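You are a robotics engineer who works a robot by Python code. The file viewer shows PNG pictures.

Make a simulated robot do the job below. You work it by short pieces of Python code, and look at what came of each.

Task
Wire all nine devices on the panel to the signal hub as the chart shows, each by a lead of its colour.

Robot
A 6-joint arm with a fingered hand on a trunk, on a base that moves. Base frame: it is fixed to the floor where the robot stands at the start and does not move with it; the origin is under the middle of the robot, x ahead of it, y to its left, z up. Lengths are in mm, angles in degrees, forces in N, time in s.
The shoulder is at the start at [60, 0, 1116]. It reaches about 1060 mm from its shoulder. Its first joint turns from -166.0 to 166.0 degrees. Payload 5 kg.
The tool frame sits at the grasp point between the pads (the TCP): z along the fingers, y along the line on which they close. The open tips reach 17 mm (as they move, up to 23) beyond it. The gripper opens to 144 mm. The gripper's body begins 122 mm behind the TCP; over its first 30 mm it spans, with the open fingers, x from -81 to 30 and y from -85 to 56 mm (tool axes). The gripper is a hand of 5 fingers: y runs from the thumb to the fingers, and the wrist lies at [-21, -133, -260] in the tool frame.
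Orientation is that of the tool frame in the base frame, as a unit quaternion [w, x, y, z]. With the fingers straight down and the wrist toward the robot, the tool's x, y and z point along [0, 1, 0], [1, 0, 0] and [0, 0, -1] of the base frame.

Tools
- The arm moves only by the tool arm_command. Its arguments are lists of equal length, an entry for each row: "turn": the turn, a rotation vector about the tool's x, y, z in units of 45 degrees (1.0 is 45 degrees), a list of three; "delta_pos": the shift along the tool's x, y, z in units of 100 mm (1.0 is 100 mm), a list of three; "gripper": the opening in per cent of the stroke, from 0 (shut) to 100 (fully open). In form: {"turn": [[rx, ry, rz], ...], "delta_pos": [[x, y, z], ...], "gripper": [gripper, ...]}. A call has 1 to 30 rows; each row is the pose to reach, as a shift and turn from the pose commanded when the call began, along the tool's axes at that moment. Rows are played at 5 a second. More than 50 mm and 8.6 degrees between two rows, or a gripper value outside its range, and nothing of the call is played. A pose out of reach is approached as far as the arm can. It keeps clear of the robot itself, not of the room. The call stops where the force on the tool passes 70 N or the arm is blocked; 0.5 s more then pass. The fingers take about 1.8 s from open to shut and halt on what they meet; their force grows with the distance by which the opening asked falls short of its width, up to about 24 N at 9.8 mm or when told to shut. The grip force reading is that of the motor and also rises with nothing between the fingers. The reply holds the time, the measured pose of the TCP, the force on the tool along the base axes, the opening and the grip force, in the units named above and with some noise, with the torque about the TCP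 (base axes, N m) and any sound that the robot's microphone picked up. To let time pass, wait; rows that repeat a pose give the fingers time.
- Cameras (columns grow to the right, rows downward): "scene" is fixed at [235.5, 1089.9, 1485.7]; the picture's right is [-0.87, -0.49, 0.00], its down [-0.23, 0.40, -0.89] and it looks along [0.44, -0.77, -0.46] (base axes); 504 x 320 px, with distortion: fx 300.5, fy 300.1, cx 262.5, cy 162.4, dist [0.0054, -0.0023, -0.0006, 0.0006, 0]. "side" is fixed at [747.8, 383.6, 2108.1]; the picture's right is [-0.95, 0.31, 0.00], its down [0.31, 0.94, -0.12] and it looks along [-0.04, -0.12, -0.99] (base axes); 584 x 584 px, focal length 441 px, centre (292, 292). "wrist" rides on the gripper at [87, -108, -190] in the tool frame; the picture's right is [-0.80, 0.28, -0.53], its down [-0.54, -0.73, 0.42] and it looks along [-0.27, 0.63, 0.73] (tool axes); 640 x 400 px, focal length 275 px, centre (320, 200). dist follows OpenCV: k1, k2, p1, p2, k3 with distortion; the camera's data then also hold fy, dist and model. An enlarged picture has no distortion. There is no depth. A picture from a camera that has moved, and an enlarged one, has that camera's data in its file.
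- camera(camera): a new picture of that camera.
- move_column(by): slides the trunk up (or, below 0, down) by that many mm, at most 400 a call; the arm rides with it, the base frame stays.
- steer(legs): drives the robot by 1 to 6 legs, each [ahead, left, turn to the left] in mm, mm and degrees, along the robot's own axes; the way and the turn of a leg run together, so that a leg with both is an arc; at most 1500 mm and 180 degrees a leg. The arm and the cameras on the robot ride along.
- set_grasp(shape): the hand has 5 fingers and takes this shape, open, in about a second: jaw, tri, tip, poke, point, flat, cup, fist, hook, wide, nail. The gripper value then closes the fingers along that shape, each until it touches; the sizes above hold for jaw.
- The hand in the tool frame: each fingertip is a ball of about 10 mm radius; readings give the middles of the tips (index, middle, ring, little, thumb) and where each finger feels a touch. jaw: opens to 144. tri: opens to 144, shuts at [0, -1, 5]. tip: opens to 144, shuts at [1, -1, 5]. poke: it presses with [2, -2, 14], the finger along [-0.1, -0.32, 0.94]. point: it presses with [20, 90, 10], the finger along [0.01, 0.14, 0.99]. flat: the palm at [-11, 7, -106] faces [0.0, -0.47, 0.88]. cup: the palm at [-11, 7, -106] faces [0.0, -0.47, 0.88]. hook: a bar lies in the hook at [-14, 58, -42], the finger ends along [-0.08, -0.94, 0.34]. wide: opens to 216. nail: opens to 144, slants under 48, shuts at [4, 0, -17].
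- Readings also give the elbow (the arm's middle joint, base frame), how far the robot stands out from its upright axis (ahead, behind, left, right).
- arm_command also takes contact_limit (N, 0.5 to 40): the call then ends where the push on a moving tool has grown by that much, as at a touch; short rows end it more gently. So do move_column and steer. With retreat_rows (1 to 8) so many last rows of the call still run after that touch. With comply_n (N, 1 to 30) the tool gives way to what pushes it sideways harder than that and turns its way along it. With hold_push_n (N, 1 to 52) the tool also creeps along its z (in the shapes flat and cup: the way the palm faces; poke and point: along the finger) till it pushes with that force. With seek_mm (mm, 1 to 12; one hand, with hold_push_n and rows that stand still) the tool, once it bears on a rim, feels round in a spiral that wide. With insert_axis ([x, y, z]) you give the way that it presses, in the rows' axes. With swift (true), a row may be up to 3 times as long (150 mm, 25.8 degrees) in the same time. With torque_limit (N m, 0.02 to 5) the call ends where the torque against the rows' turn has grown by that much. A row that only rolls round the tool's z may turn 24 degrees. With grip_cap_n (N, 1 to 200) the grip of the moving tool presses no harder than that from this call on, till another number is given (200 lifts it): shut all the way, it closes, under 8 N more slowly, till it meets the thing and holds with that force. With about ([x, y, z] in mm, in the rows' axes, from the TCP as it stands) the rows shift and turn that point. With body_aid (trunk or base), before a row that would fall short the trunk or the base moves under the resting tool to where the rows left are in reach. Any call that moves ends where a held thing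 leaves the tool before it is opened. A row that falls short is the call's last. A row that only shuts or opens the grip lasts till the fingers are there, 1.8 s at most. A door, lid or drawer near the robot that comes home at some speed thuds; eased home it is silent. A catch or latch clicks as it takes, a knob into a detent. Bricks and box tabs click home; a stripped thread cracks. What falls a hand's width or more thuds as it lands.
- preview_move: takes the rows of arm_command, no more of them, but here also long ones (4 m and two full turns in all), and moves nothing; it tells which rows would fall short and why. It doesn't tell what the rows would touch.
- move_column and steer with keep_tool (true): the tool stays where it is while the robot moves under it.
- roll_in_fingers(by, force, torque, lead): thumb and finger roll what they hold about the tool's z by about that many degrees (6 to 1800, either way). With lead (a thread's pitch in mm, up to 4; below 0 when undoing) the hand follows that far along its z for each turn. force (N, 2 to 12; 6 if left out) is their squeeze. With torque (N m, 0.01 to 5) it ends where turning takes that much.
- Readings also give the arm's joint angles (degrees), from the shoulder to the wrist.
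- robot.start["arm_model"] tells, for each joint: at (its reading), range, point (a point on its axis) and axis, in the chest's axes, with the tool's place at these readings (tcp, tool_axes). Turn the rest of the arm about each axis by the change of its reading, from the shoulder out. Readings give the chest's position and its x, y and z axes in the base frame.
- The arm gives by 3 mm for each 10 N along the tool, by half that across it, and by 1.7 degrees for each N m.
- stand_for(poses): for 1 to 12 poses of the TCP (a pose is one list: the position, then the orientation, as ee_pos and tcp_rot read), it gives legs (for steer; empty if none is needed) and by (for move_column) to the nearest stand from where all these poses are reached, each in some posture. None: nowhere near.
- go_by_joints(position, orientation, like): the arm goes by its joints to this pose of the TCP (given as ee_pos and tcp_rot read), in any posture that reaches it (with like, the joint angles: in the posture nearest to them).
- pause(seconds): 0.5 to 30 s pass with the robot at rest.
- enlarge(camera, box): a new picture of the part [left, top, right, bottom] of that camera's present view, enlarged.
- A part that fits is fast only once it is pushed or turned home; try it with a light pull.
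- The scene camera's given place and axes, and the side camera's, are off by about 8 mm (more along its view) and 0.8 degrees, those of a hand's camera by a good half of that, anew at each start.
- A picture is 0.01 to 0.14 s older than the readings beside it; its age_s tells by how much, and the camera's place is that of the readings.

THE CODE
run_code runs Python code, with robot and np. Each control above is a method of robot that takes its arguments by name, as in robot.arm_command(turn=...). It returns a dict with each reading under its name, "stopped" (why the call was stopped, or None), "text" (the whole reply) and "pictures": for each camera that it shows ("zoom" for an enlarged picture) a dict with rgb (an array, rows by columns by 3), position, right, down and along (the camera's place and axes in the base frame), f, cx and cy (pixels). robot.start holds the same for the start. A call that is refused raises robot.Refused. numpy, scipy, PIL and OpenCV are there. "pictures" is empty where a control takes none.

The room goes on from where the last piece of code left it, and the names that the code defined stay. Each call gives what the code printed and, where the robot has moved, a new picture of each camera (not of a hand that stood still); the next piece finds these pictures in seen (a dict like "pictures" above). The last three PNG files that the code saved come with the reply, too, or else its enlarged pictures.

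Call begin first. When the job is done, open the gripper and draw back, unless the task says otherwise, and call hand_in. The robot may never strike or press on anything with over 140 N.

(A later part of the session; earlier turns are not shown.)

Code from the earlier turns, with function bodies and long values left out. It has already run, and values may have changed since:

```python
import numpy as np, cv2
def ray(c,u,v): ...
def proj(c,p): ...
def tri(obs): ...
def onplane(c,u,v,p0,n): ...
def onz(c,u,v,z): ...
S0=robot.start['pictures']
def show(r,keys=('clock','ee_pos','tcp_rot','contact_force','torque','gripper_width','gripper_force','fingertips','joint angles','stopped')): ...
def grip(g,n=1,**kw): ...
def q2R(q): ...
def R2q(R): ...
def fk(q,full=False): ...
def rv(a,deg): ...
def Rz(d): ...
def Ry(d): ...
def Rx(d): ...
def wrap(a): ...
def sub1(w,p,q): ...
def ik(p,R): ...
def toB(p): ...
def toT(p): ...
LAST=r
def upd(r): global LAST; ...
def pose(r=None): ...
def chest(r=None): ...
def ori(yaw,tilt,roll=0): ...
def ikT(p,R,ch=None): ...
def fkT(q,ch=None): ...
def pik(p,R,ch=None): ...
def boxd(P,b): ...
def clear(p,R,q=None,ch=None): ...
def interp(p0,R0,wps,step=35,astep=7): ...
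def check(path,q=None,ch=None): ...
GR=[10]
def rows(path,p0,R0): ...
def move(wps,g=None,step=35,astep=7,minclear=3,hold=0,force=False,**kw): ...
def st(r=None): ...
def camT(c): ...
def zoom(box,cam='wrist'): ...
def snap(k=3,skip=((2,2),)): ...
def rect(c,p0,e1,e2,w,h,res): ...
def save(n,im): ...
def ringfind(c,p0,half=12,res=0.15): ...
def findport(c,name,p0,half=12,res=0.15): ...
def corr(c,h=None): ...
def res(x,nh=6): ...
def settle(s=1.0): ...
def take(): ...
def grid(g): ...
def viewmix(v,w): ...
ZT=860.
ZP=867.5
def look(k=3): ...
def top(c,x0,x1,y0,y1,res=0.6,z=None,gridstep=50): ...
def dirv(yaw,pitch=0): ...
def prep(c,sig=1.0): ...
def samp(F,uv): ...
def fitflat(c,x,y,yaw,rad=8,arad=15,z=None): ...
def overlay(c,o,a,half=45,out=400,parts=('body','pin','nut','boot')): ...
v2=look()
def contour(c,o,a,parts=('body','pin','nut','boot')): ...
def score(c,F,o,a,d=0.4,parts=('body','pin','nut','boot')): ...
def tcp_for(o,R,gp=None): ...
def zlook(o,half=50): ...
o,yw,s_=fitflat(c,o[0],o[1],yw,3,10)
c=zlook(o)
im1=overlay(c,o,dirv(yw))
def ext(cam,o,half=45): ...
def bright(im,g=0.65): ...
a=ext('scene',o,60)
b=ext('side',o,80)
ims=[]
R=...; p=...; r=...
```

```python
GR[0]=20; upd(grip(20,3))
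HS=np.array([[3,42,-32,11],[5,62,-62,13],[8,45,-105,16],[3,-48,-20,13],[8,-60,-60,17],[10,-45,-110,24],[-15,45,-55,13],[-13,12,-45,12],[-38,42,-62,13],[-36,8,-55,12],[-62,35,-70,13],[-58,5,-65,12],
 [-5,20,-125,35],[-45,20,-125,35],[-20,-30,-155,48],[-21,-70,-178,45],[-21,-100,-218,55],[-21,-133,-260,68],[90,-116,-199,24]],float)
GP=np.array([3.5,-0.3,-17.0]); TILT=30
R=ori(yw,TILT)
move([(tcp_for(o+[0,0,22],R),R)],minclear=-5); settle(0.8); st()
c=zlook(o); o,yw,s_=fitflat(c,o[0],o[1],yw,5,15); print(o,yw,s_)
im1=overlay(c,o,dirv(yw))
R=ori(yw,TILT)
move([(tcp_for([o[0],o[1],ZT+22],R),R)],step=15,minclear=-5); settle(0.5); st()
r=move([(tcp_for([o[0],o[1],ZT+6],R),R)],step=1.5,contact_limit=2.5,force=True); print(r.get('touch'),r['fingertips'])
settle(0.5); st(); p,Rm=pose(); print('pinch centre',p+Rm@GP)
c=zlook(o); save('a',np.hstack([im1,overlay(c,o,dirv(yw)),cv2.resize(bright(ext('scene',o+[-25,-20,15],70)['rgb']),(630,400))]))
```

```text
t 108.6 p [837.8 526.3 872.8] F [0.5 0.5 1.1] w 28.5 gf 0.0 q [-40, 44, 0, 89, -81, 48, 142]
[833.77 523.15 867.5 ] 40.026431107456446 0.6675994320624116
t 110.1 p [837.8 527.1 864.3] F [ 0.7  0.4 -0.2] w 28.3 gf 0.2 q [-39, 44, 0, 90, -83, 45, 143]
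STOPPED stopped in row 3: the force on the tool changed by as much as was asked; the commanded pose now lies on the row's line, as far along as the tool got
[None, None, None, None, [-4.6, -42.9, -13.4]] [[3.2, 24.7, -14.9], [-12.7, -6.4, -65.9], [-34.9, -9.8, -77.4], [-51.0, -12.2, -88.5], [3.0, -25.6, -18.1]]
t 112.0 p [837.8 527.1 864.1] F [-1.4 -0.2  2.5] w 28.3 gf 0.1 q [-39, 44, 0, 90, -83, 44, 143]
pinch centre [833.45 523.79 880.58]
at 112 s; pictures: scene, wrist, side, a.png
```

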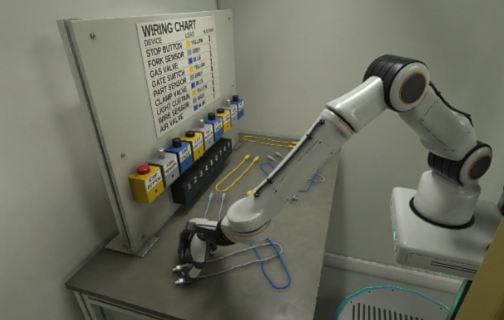

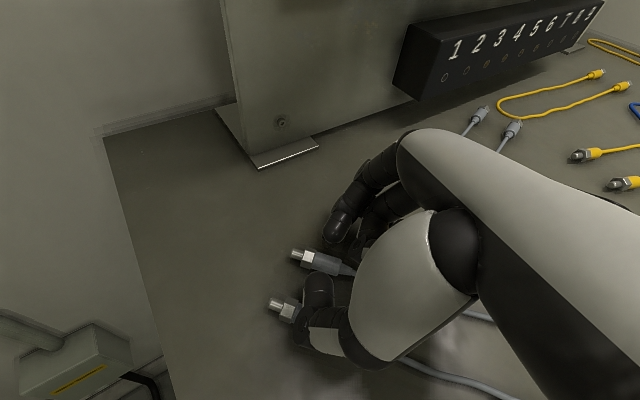

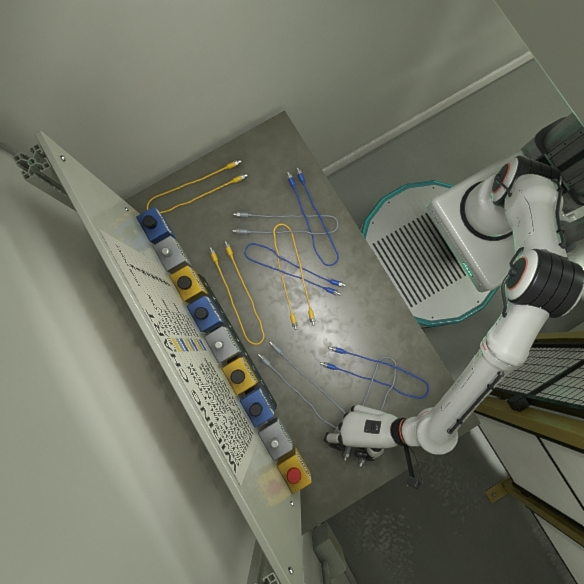

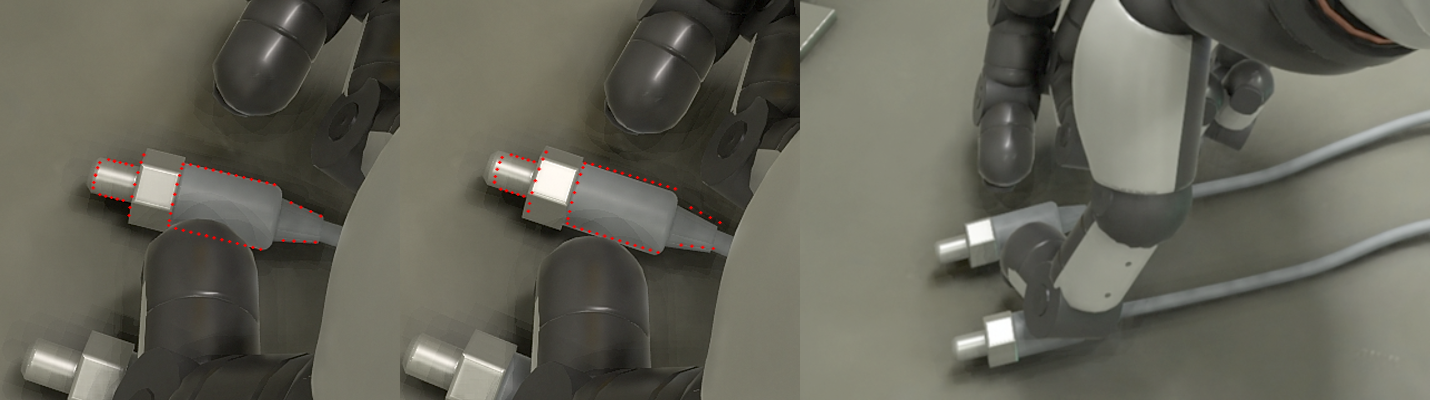

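```python
p,R=pose(); move([(p+[0,0,20],R)],minclear=-20)
o,yw,s_=fitflat(v2,806,559,35,5,10); print(o,yw,s_)
R=ori(yw,TILT)
move([(tcp_for(o+[0,0,30],R),R),(tcp_for(o+[0,0,20],R),R)],minclear=-5); settle(0.8); st()
c=zlook(o); o,yw,s_=fitflat(c,o[0],o[1],yw,5,15); print(o,yw,s_)
im1=overlay(c,o,dirv(yw))
R=ori(yw,TILT)
r=move([(tcp_for([o[0],o[1],ZT+6],R),R)],step=1.5,contact_limit=2.5,force=True); print(r.get('touch'),r['fingertips'])
settle(0.5); st(); p,Rm=pose(); print('pinch centre',p+Rm@GP)
c=zlook(o); save('a',np.hstack([im1,overlay(c,o,dirv(yw)),cv2.resize(bright(ext('scene',o+[-25,-20,15],70)['rgb']),(630,400))]))
```

```text
[806.1  558.44 867.5 ] 37.23197017255906 0.6560384902185288
t 115.1 p [811.6 562.9 871.1] F [1.2 0.  0.6] w 28.6 gf 0.1 q [-44, 45, 0, 88, -80, 51, 142]
[805.62 558.22 867.5 ] 36.407463209002515 0.6205025171672086
STOPPED stopped in row 7: the force on the tool changed by as much as was asked; the commanded pose now lies on the row's line, as far along as the tool got
[[-4.7, 47.9, -26.2], None, None, None, None] [[2.6, 24.8, -15.6], [-12.7, -6.4, -65.9], [-34.9, -9.8, -77.4], [-51.0, -12.2, -88.5], [2.9, -24.4, -17.7]]
t 117.8 p [810.3 561.6 864.3] F [-0.9  0.8  1.6] w 28.7 gf 0.1 q [-44, 46, 0, 88, -81, 52, 144]
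pinch centre [805.6  558.65 880.76]
at 118 s; pictures: scene, wrist, side, a.png
```

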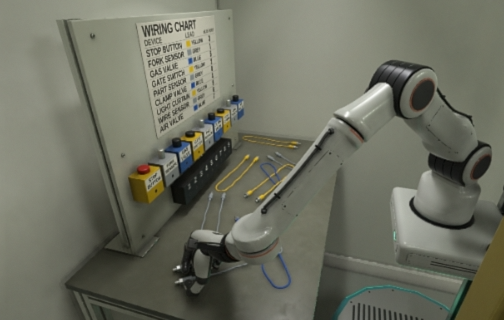

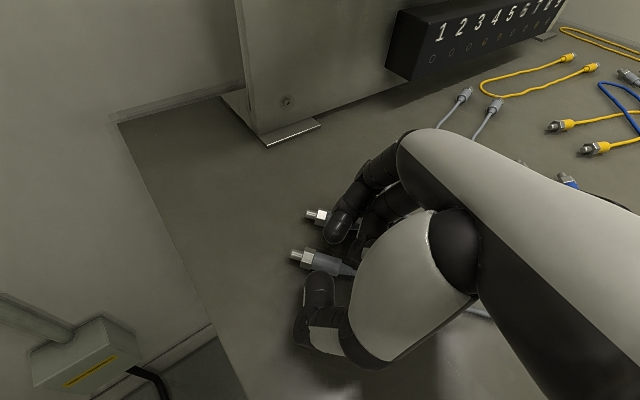

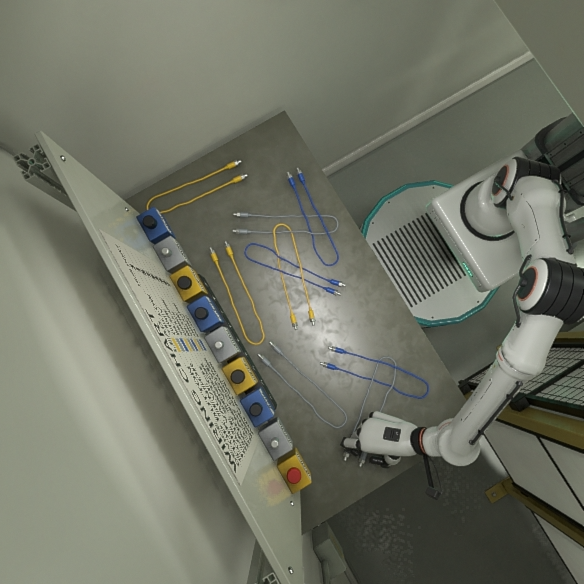

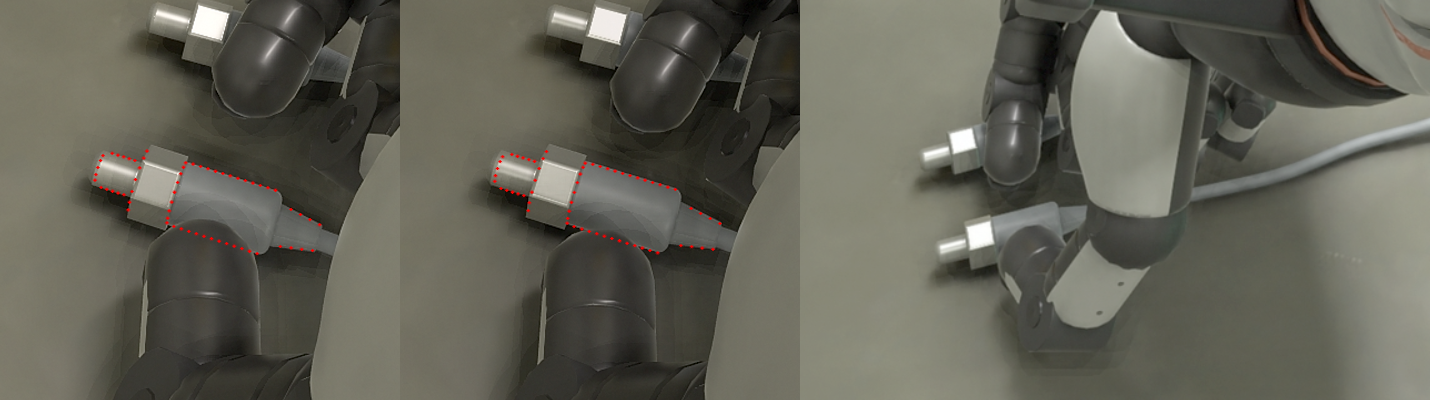

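```python
r=settle(2); print(r['text'])
a=ext('scene',o+[-35,-25,25],85); b=ext('side',o+[-20,-20,10],100)
save('a',np.hstack([cv2.resize(bright(a['rgb']),(920,584),interpolation=cv2.INTER_CUBIC),bright(b['rgb'])]))
```

```text
clock: 119.8
ee_pos: [663.5, 729.0, 864.2]
tcp_rot: [-0.108, 0.876, 0.406, 0.237]
contact_force: [-0.8, 0.1, 1.2]
mean force: [0.09, 0.34, 1.37]
torque: [-0.02, 0.0, -0.02]
gripper_width: 28.7
gripper_force: 0.0
shape: nail
fingertips: [[2.6, 24.8, -15.6], [-12.7, -6.4, -65.9], [-34.9, -9.8, -77.4], [-51.0, -12.2, -88.5], [2.9, -24.4, -17.7]]
touch: [[-1.9, 42.4, -12.6], -, -, -, -]
joint angles: [-43.6, 45.6, 0.0, 88.4, -81.2, 51.5, 143.7]
elbow: [284.5, 434.7, 1337.0]
trunk travel left (down, up): [-525.0, 65.0]
robot x, y, heading: [69.6, 187.0, 12.3]
stands out: [738.0, 319.0, 500.0, 319.0]
chest position: [71.3, 188.6, 1115.6]
chest axes: [[0.9765, 0.2154, -0.001], [-0.2154, 0.9765, -0.0016], [0.0007, 0.0018, 1.0]]
at 120 s; pictures: scene, wrist, side, a.png
```

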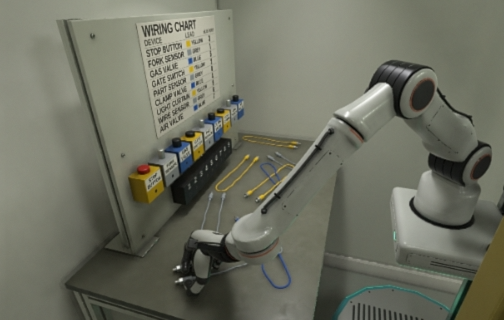

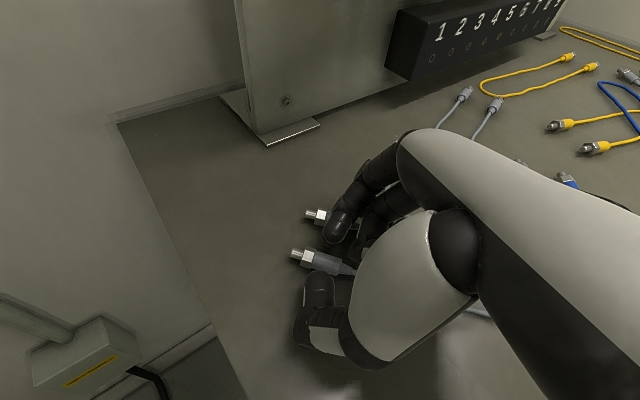

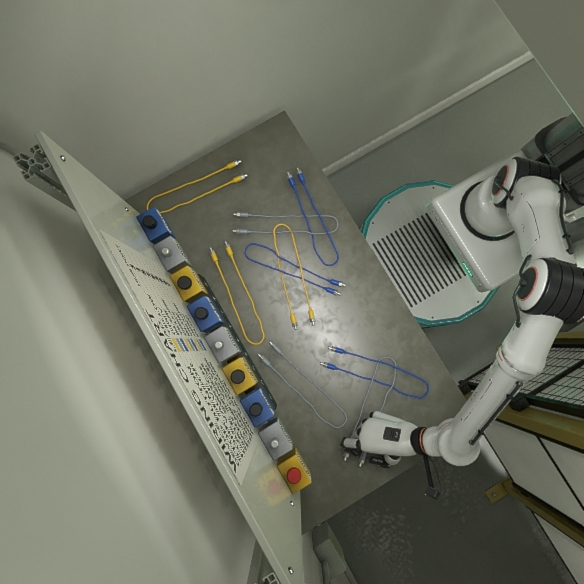

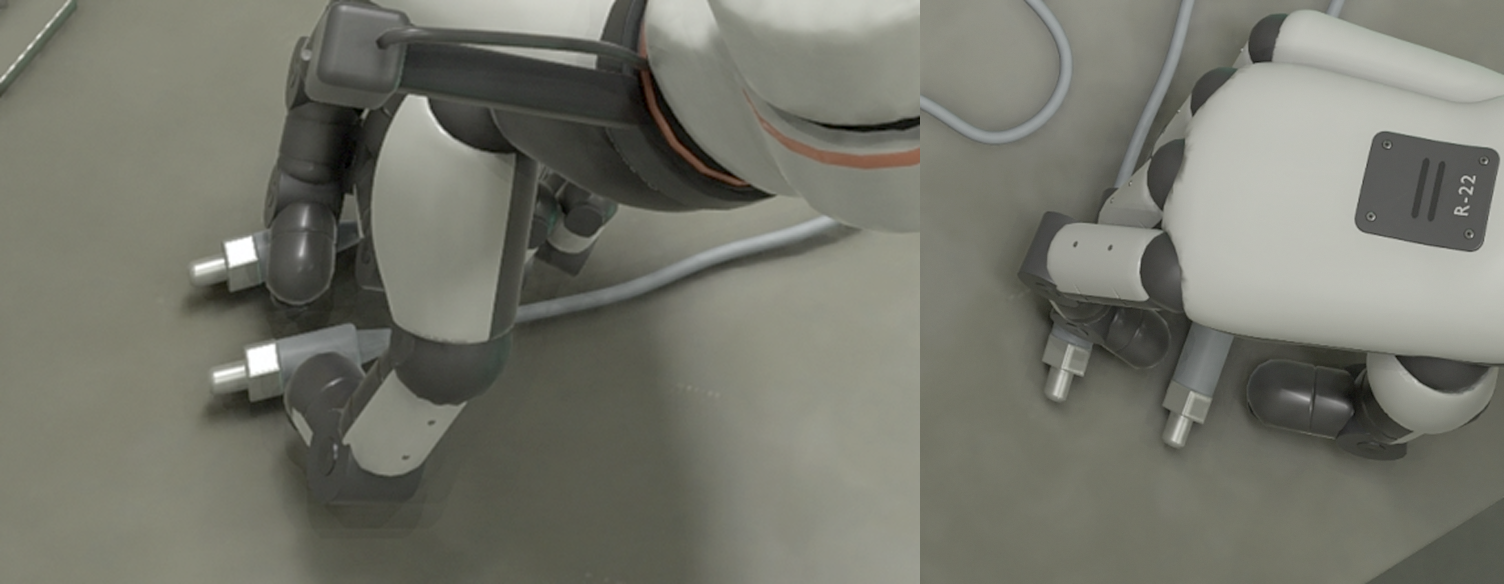

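```python
HS_N=np.array([[3,45,-24,12],[5,62,-62,13],[8,45,-105,16],[3,-48,-22,13],[8,-60,-60,17],[10,-45,-110,24],[-15,45,-55,13],[-13,12,-45,12],[-38,42,-62,13],[-36,8,-55,12],[-62,35,-70,13],[-58,5,-65,12],
 [-5,20,-125,35],[-45,20,-125,35],[-20,-30,-155,48],[-21,-70,-178,45],[-21,-100,-218,55],[-21,-133,-260,68],[90,-116,-199,24]],float)
HS_T=HS_N.copy(); HS_T[0]=[2,35,-18,12]; HS_T[1]=[5,45,-48,13]; HS_T[3]=[3,-40,-25,14]
GP_N=np.array([3.5,-0.3,-17.0]); GP_T=np.array([0.,-1.0,5.0])
def shape(s,g=20):
    global HS,GP
    upd(robot.set_grasp(shape=s)); HS,GP=(HS_N,GP_N) if s=='nail' else (HS_T,GP_T)
    GR[0]=g; upd(grip(g,3))
p,R=pose(); move([(p+[0,0,70],R)],minclear=-20)
shape('tip',17)
R=ori(yw,10)
move([(tcp_for(o+[0,0,40],R),R),(tcp_for(o+[0,0,16],R),R)],minclear=-5); settle(0.8); st()
c=zlook(o); o,yw,s_=fitflat(c,o[0],o[1],yw,4,10); print(o,yw,s_)
im1=overlay(c,o,dirv(yw))
R=ori(yw,10)
r=move([(tcp_for([o[0],o[1],ZT+6],R),R)],step=1.5,contact_limit=4,force=True)
settle(0.5); st(); p,Rm=pose(); print('pinch centre',p+Rm@GP,LAST.get('touch'),LAST['fingertips'])
GR[0]=0
r=upd(grip(0,4,grip_cap_n=4,hold_push_n=5)); print(r['text'])
settle(0.5)
c=zlook(o); save('a',np.hstack([im1,overlay(c,o,dirv(yw)),cv2.resize(bright(ext('scene',o+[0,0,10],50)['rgb']),(630,400))]))
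```

```text
t 126.5 p [807.1 558.7 891.5] F [-0.2  0.4  0.7] w 22.1 gf 0.0 q [-43, 51, 0, 67, -64, 75, 99]
[806.26 558.13 867.5 ] 35.42261673470566 0.6275988948140024
STOPPED stopped in row 12: the force on the tool changed by as much as was asked; the commanded pose now lies on the row's line, as far along as the tool got
t 129.8 p [805.8 555.9 877.8] F [0.  0.2 0.9] w 23.2 gf 0.0 q [-43, 52, 0, 67, -64, 74, 100]
pinch centre [805.95 557.21 872.88] [None, None, None, None, [-8.0, -26.2, 17.8]] [[0.8, 22.9, 5.8], [-11.7, -4.7, -67.1], [-35.9, -11.3, -79.1], [-52.0, -12.1, -87.9], [-0.3, -22.6, 3.9]]
clock: 131.7
ee_pos: [662.0, 723.5, 878.0]
tcp_rot: [-0.039, 0.907, 0.411, 0.078]
contact_force: [-1.0, 0.2, 5.2]
mean force: [-1.01, 0.41, 4.09]
torque: [0.03, 0.09, -0.01]
gripper_width: 8.5
gripper_force: 3.6
shape: tip
fingertips: [[1.3, 13.8, 6.0], [-11.4, -4.0, -77.9], [-34.6, -8.1, -88.9], [-52.6, -10.2, -95.9], [0.0, -15.0, 3.9]]
touch: [[1.4, 6.4, 7.5], -, -, -, [-4.2, -12.3, 12.6]]
joint angles: [-42.6, 52.4, 0.0, 67.1, -63.7, 74.3, 100.1]
elbow: [302.0, 447.2, 1298.7]
joints allow a turn about the tool's z of: [40.0, -70.0]
trunk travel left (down, up): [-525.0, 65.0]
robot x, y, heading: [69.6, 187.0, 12.3]
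stands out: [734.0, 319.0, 542.0, 319.0]
chest position: [71.3, 188.6, 1115.6]
chest axes: [[0.9765, 0.2154, -0.001], [-0.2154, 0.9765, -0.0017], [0.0006, 0.0018, 1.0]]
at 133 s; pictures: scene, wrist, side, a.png
```

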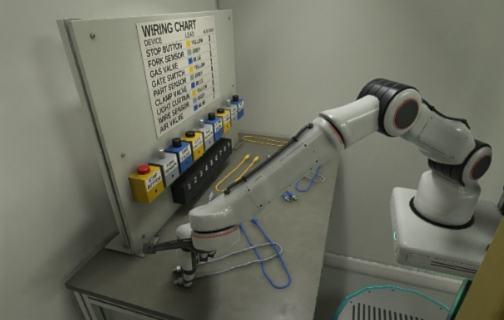

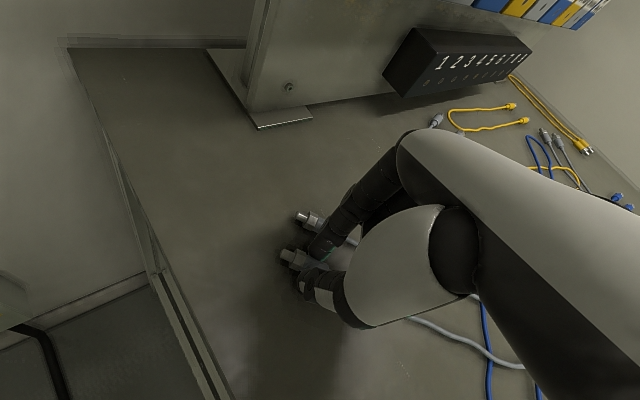

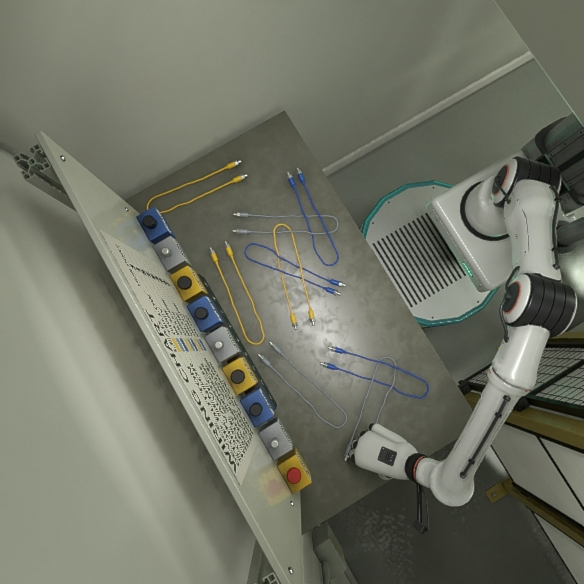

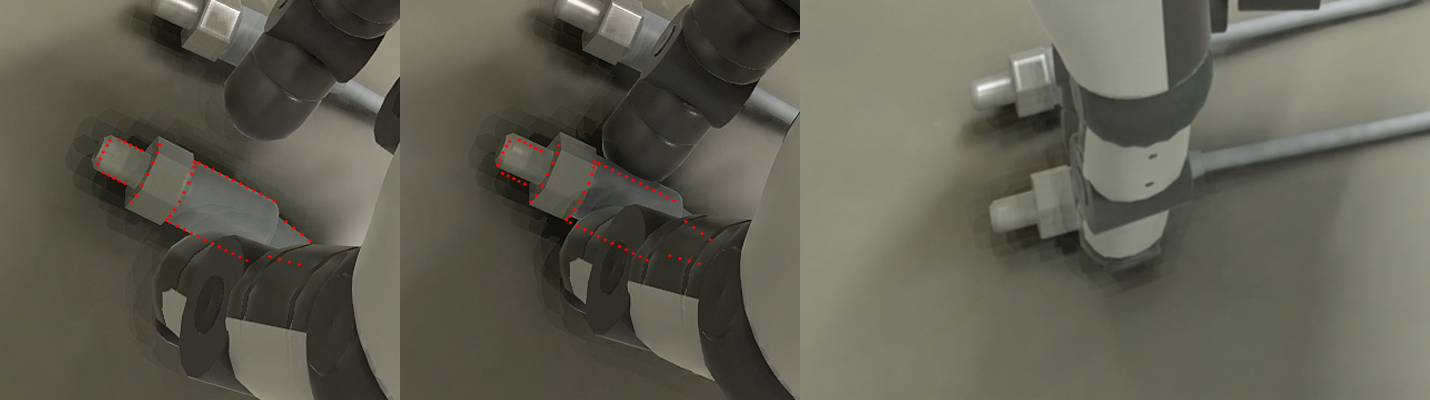

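```python
def info():
    r=LAST; print('  w',r['gripper_width'],'gf',r['gripper_force'],'touch',r.get('touch'),'meanF',None if r.get('mean force') is None else toT(r['mean force']).round(1),'snd',[l for l in r['text'].split('\n') if 'sound' in l or 'hear' in l])
p,R=pose(); move([(p+[0,0,20],R)],step=4,minclear=-20); settle(1); st(); info()
p,R=pose(); oo=p+R@[0,0,10]
im1=np.hstack([cv2.resize(bright(zlook(oo,35)['rgb']),(640,400)),cv2.resize(bright(ext('scene',oo,50)['rgb']),(630,400))])
save('a',im1)
```

```text
t 135.2 p [806.9 557.  895.3] F [-0.2  0.5 -0.2] w 7.0 gf 4.1 q [-43, 51, 0, 67, -64, 76, 98]
  w 7.0 gf 4.1 touch [[1.3, 7.4, 8.0], None, None, None, [0.9, -6.4, 7.9]] meanF [-0.5  0.2 -0.3] snd []
at 135 s; pictures: scene, wrist, side, a.png
```

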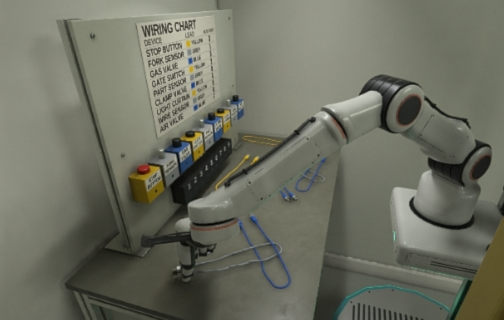

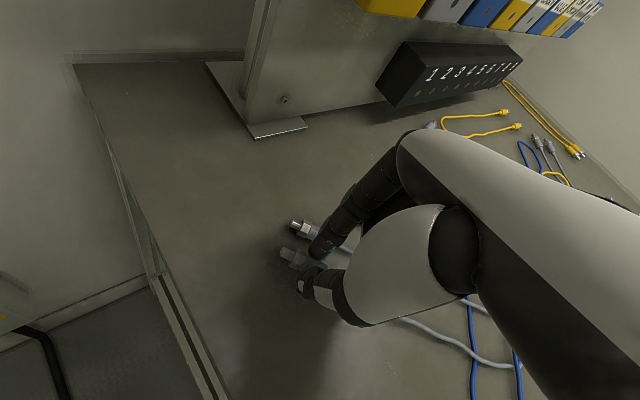

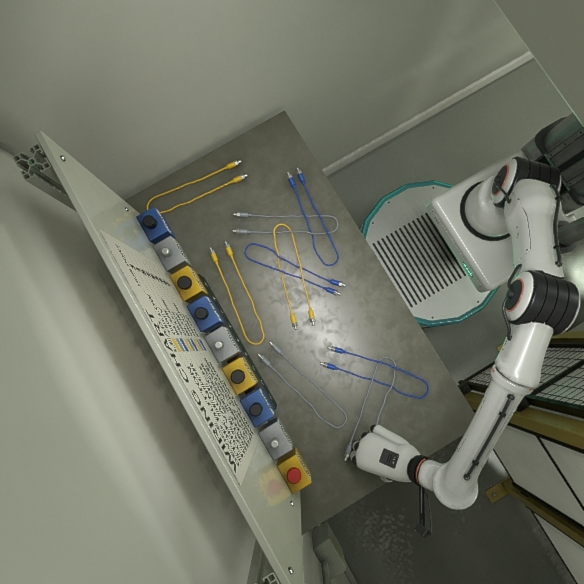

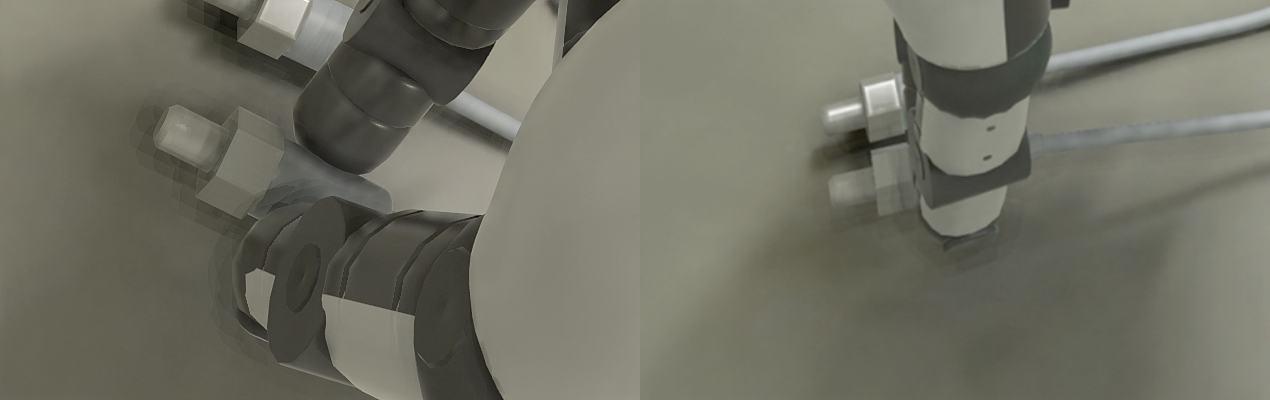

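```python
p,R=pose(); move([(p+[0,0,-11],R)],step=4,minclear=-20)
ims=[]
for f in (6,9,13,18):
    upd(grip(0,4,grip_cap_n=f)); settle(2); print(f); info(); print(LAST['fingertips'][0],LAST['fingertips'][4])
    p,R=pose(); ims.append(cv2.resize(bright(zlook(p+R@[0,0,10],35)['rgb']),(400,250)))
    if not LAST.get('touch') or LAST['gripper_width']<2: break
save('a',np.hstack(ims))
```

```text
6
  w 4.7 gf 6.1 touch [[1.4, 7.0, 8.0], None, None, None, [0.1, -5.5, 7.8]] meanF [ 0.2 -0.1 -0.3] snd []
[0.6, 14.0, 6.1] [0.1, -15.2, 5.3]
9
  w 5.9 gf 8.8 touch [[1.3, 7.0, 8.3], None, None, None, [1.3, -6.1, 6.8]] meanF [ 0.   0.1 -0.2] snd []
[1.8, 14.5, 5.9] [0.2, -15.8, 4.2]
13
  w 5.6 gf 13.1 touch [[2.0, 7.1, 8.2], None, None, None, [1.2, -5.9, 7.0]] meanF [-0.1  0.2 -0.1] snd []
[2.1, 13.7, 6.4] [0.3, -13.9, 2.9]
18
  w 6.1 gf 18.0 touch [[1.5, 5.7, 8.2], None, None, None, [0.8, -6.4, 7.2]] meanF [ 0.1 -0.1 -0.1] snd []
[1.4, 12.9, 6.3] [0.3, -13.9, 2.9]
at 149 s; pictures: scene, wrist, side, a.png
```

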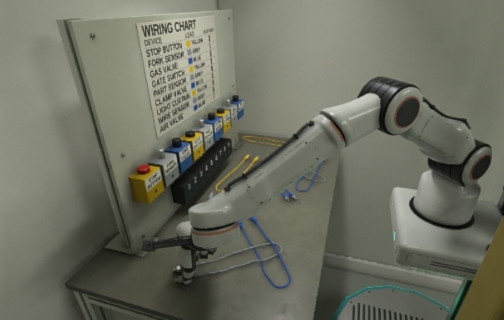

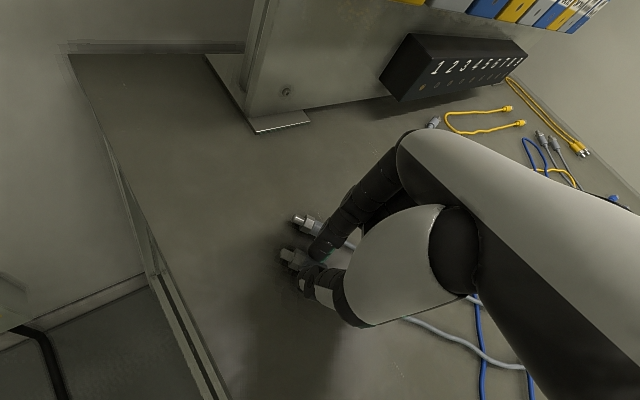

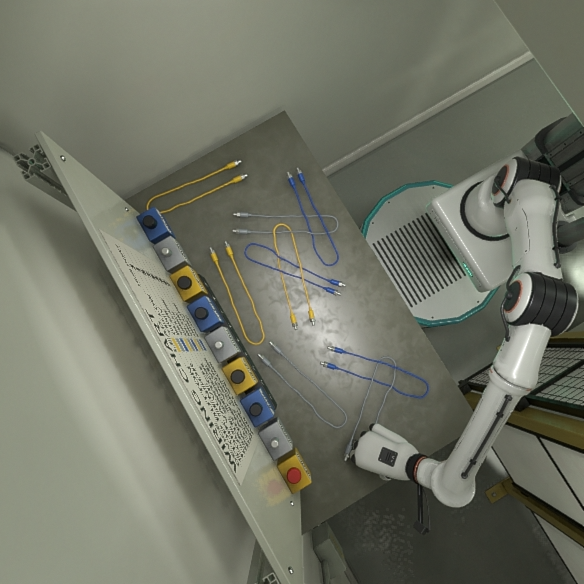

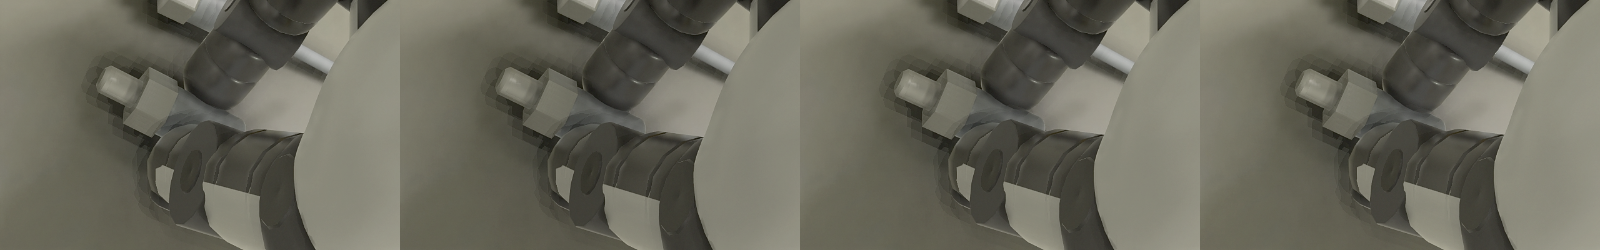

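```python
def touchdown(limit=4,depth=12):
    p,R=pose(); r=move([(p-[0,0,depth],R)],step=1.5,contact_limit=limit,force=True); return r
def release(g=17,up=30):
    GR[0]=g; upd(grip(g,3,grip_cap_n=6)); p,R=pose(); move([(p+[0,0,up],R)],step=10,minclear=-20)
def hover(o,yw,tilt,rev=False,refit=True,via=(),h=16,rad=4,arad=10,roll=0):
    R=ori(yw+180*rev,tilt,roll)
    move(list(via)+[(tcp_for(o+[0,0,45],R),R)],minclear=-2); move([(tcp_for(o+[0,0,h],R),R)],step=15,minclear=-5); settle(0.8)
    c=zlook(o)
    if refit: o,yw,s_=fitflat(c,o[0],o[1],yw,rad,arad); print('fit',o,round(yw,1),round(s_,2))
    return o,yw,overlay(c,o,dirv(yw),out=330)
def grasp(o,yw,tilt,rev=False,push=5,cap=4,lift=15,final=16,back=0,roll=0):
    R=ori(yw+180*rev,tilt,roll); o=o-back*dirv(yw)
    move([(tcp_for([o[0],o[1],ZT+19],R),R)],step=5,force=True); settle(0.5)
    r=move([(tcp_for([o[0],o[1],ZT+7],R),R)],step=1.5,contact_limit=3,force=True)
    settle(0.5); p,Rm=pose(); pc=p+Rm@GP; print('pinch centre',pc,'err',(Rz(-yw)@(pc-o))[:2],LAST.get('touch'))
    if pc[2]>ZT+17: print('TOO HIGH'); return False
    GR[0]=0
    r=upd(grip(0,5,grip_cap_n=cap,hold_push_n=push,insert_axis=(Rm.T@[0,0,-1]).tolist())); info()
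    p,Rm=pose(); move([(p+[0,0,lift],R)],step=4,force=True); info()
    for f in (8,12,final):
        if f<=final: upd(grip(0,2,grip_cap_n=f))
    settle(0.8); info()
    t=LAST.get('touch'); return bool(t and t[0] and t[4] and t[0][1]-t[4][1]>9.5)
touchdown(3); release()
TILT=32
o,yw,im1=hover(o,yw,TILT)
print(grasp(o,yw,TILT)); st()
p,R=pose(); oo=p+R@[0,0,10]
save('a',np.hstack([im1,cv2.resize(bright(zlook(oo,35)['rgb']),(528,330)),cv2.resize(bright(ext('scene',oo,50)['rgb']),(520,330))]))
```

```text
STOPPED stopped in row 7: the force on the tool changed by as much as was asked; the commanded pose now lies on the row's line, as far along as the tool got
fit [807.84 557.06 867.5 ] 36.7 0.6
STOPPED stopped in row 6: the force on the tool changed by as much as was asked; the commanded pose now lies on the row's line, as far along as the tool got
pinch centre [807.81 558.79 873.97] err [1.02 1.41] [None, None, None, None, [-7.5, -27.2, 17.3]]
  w 3.5 gf 3.8 touch [[-0.1, 4.6, 9.2], None, None, None, [-3.0, -11.4, 11.4]] meanF [-0.6 -0.7  4.8] snd []
  w 0.8 gf 3.0 touch [[0.1, 5.1, 11.1], None, None, None, [-1.3, -7.3, 8.5]] meanF None snd []
  w 2.1 gf 5.2 touch [[0.4, 5.2, 8.1], None, None, None, [-0.2, -7.7, 9.0]] meanF [-0.3 -0.1 -0.3] snd []
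True
t 165.7 p [807.3 555.8 890.8] F [ 0.7  0.  -0.1] w 2.1 gf 5.2 q [-44, 42, 0, 92, -83, 51, 146]
at 166 s; pictures: scene, wrist, side, a.png
```

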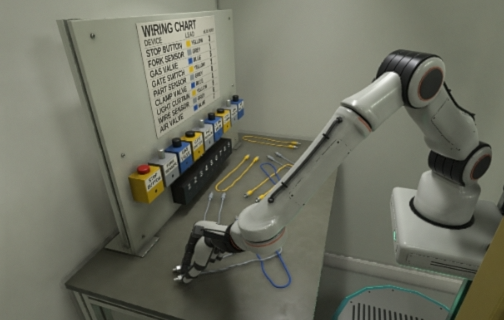

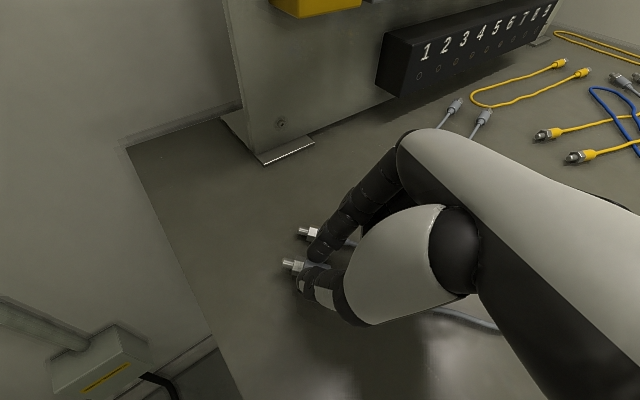

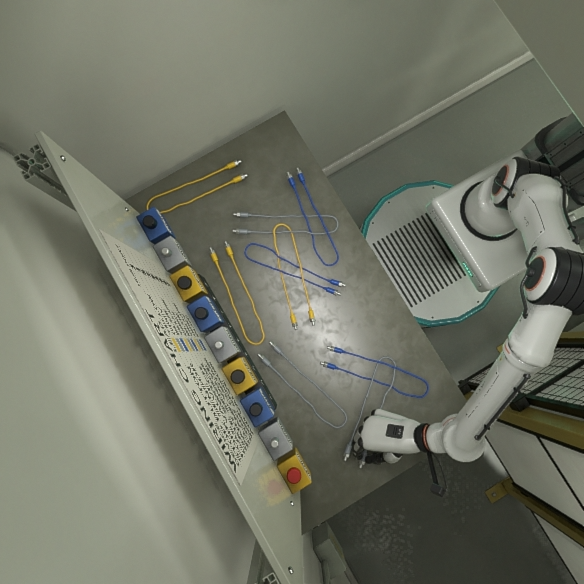

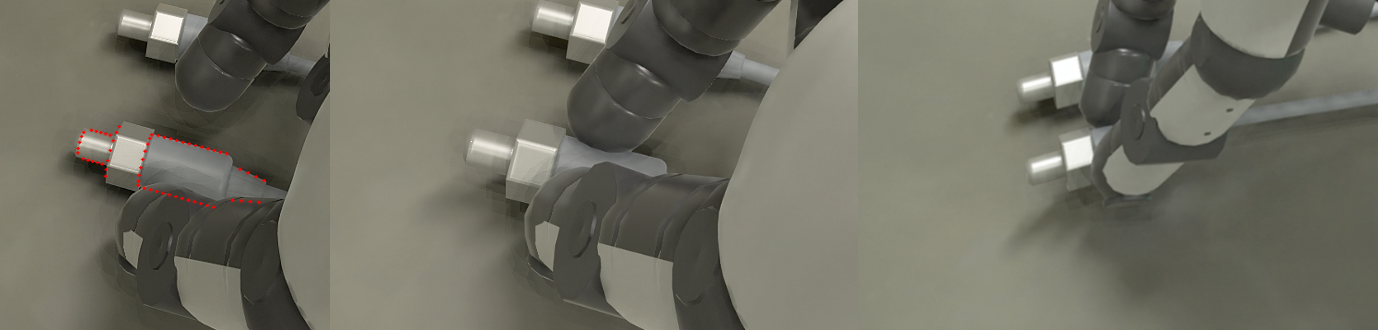

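```python
ims=[]
for f in (6,9,13,18):
    upd(grip(0,4,grip_cap_n=f)); settle(2); print(f); info(); print(LAST['fingertips'][0],LAST['fingertips'][4])
    p,R=pose(); ims.append(cv2.resize(bright(zlook(p+R@[0,0,10],35)['rgb']),(400,250)))
    if not LAST.get('touch'): break
print(LAST['text'])
save('a',np.hstack(ims))
```

```text
6
  w 0.0 gf 5.7 touch None meanF [ 0.1 -0.1 -0.1] snd []
[2.1, 4.9, 6.0] [-0.3, -12.1, 5.6]
clock: 169.0
ee_pos: [662.1, 722.4, 890.4]
tcp_rot: [-0.115, 0.873, 0.404, 0.247]
contact_force: [0.3, -0.4, -0.2]
mean force: [0.1, -0.12, -0.06]
torque: [-0.01, -0.02, -0.02]
gripper_width: 0.0
gripper_force: 5.7
shape: tip
fingertips: [[2.1, 4.9, 6.0], [-12.3, -5.3, -67.3], [-34.8, -9.6, -79.4], [-52.6, -10.4, -87.8], [-0.3, -12.1, 5.6]]
joint angles: [-43.5, 41.7, 0.0, 91.6, -81.9, 51.0, 145.0]
elbow: [276.8, 418.6, 1353.5]
trunk travel left (down, up): [-525.0, 65.0]
robot x, y, heading: [69.6, 187.0, 12.3]
stands out: [716.0, 319.0, 489.0, 319.0]
chest position: [71.4, 188.6, 1115.6]
chest axes: [[0.9765, 0.2154, -0.0011], [-0.2154, 0.9765, -0.0017], [0.0007, 0.0019, 1.0]]
at 170 s; pictures: scene, wrist, side, a.png
```

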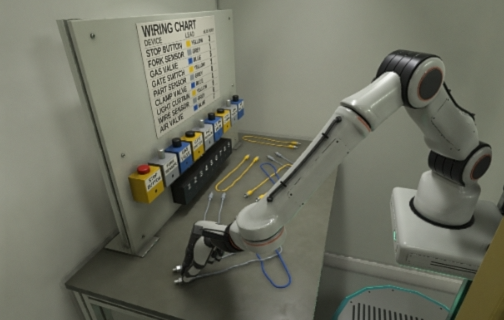

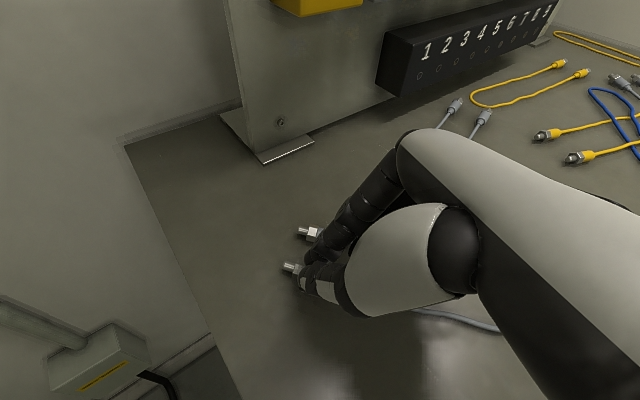

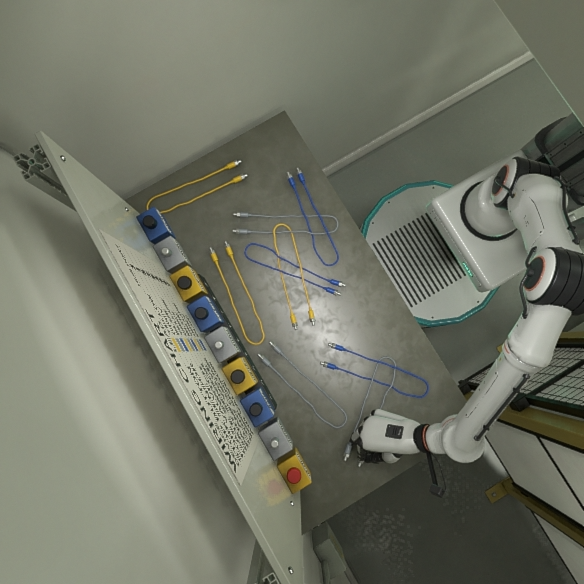

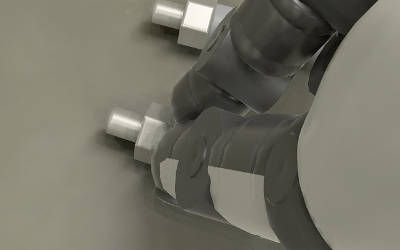

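```python
release(17,20)
o,yw,im1=hover(o,yw,8,rad=6,arad=15)
ok=grasp(o,yw,8,final=8); print(ok); st()
if ok:
    R=ori(30,8); move([(tcp_for([783,590,ZT+24],R),R)],step=15,minclear=-5); touchdown(3,16); p,R=pose(); o=p+R@GP; o[2]=ZP; yw=30
    release(17,50)
    shape('nail',20)
    o,yw,im2=hover(o,yw,30,rad=6,arad=15,h=20)
    R=ori(yw,30)
    r=move([(tcp_for([o[0],o[1],ZT+5],R),R)],step=1.5,contact_limit=3,force=True)
    settle(1); st(); p,Rm=pose(); print('pinch centre',p+Rm@GP); info()
    save('a',np.hstack([im1,im2,overlay(zlook(o),o,dirv(yw),out=330),cv2.resize(bright(ext('scene',o+[-25,-20,15],70)['rgb']),(520,330))]))
```

```text
fit [807.77 557.26 867.5 ] 34.8 0.66
STOPPED stopped in row 8: the force on the tool changed by as much as was asked; the commanded pose now lies on the row's line, as far along as the tool got
pinch centre [808.86 556.31 872.95] err [ 0.35 -1.4 ] [None, None, None, None, [-8.3, -26.4, 17.3]]
  w 10.4 gf 4.2 touch [[1.6, 6.8, 8.1], None, None, None, [-2.6, -12.7, 10.6]] meanF [-0.5  0.6  5. ] snd []
  w 10.1 gf 3.6 touch [[1.5, 7.2, 8.2], None, None, None, [1.3, -7.4, 6.8]] meanF None snd []
  w 8.6 gf 7.8 touch [[1.4, 7.4, 7.8], None, None, None, [-0.4, -5.8, 6.6]] meanF [ 0.1 -0.2 -0.1] snd []
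True
t 186.6 p [807.5 553.3 889.6] F [-1.2 -0.  -0.4] w 8.6 gf 7.8 q [-42, 53, 0, 64, -64, 79, 96]
STOPPED stopped in row 10: the force on the tool changed by as much as was asked; the commanded pose now lies on the row's line, as far along as the tool got
fit [784.24 591.78 867.5 ] 42.7 0.65
STOPPED stopped in row 14: the force on the tool changed by as much as was asked; the commanded pose now lies on the row's line, as far along as the tool got
t 204.9 p [789.7 594.4 855.9] F [-0.5  0.9  1.9] w 29.6 gf 0.1 q [-46, 46, 0, 88, -81, 51, 144]
pinch centre [785.36 591.21 872.41]
  w 29.6 gf 0.1 touch [[-2.6, 18.1, -7.5], None, None, None, [-4.1, -28.7, -7.2]] meanF [-0.1 -0.4  2.5] snd []
at 205 s; pictures: scene, wrist, side, a.png
```

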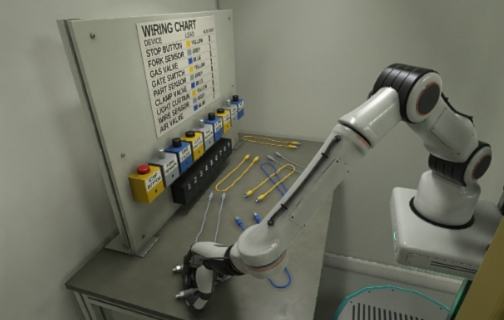

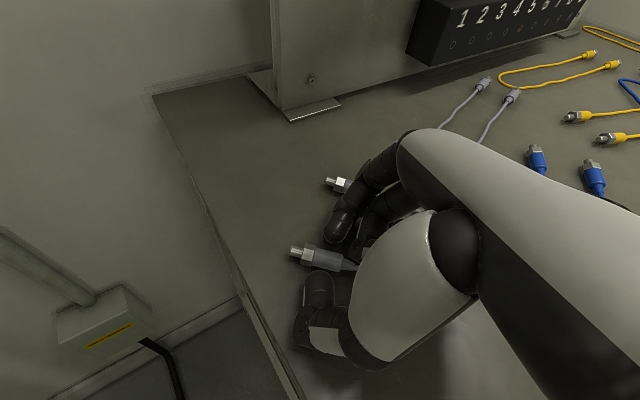

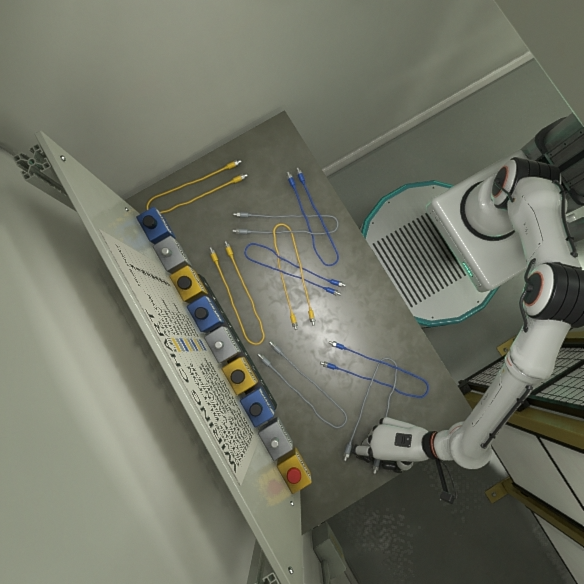

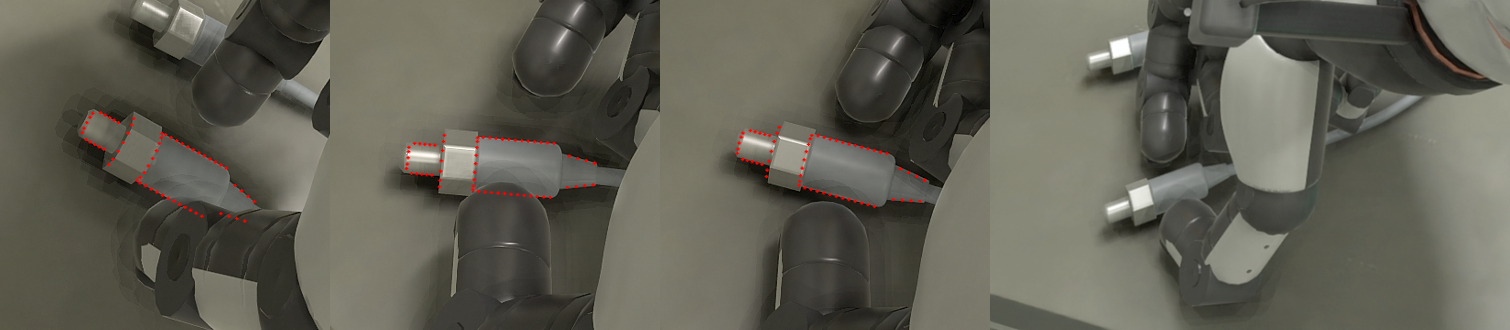

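```python
GR[0]=0; p,Rm=pose()
r=upd(grip(0,5,grip_cap_n=5,hold_push_n=4,insert_axis=(Rm.T@[0,0,-1]).tolist())); info()
p,Rm=pose(); move([(p+[0,0,10],Rm)],step=4,force=True); info()
ims=[]
for f in (6,10,15,24):
    upd(grip(0,4,grip_cap_n=f)); settle(2); print(f); info(); print(LAST['fingertips'][0],LAST['fingertips'][4])
    p,R=pose(); ims.append(cv2.resize(bright(zlook(p+R@GP,35)['rgb']),(400,250)))
    if not LAST.get('touch'): break
save('a',np.hstack(ims))
```

```text
w 9.6 gf 4.8 touch [[2.9, 6.1, -14.0], None, None, None, [0.6, -13.7, -11.8]] meanF [-0.5  0.5  3.6] snd []
  w 8.5 gf 2.3 touch [[2.5, 5.0, -14.0], None, None, None, [3.0, -8.0, -14.5]] meanF None snd []
6
  w 8.5 gf 2.8 touch [[3.6, 5.0, -14.1], None, None, None, [2.2, -7.9, -15.4]] meanF [-0.1 -0.1 -0.1] snd []
[5.0, 13.9, -15.9] [2.4, -17.9, -17.9]
10
  w 7.5 gf 4.4 touch [[5.1, 5.2, -14.1], None, None, None, [5.3, -9.0, -13.9]] meanF [ 0.1  0.  -0. ] snd []
[5.7, 13.2, -15.1] [4.5, -16.1, -17.5]
15
  w 6.9 gf 7.4 touch [[3.8, 5.0, -14.7], None, None, None, [2.9, -9.1, -15.4]] meanF [ 0.2 -0.1  0. ] snd []
[5.7, 13.2, -15.1] [3.6, -17.0, -17.2]
24
  w 7.3 gf 10.6 touch [[4.1, 4.9, -15.3], None, None, None, [3.4, -8.7, -14.1]] meanF [ 0.  -0.1 -0.2] snd []
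[5.0, 12.6, -15.6] [4.4, -17.2, -17.9]
at 220 s; pictures: scene, wrist, side, a.png
```

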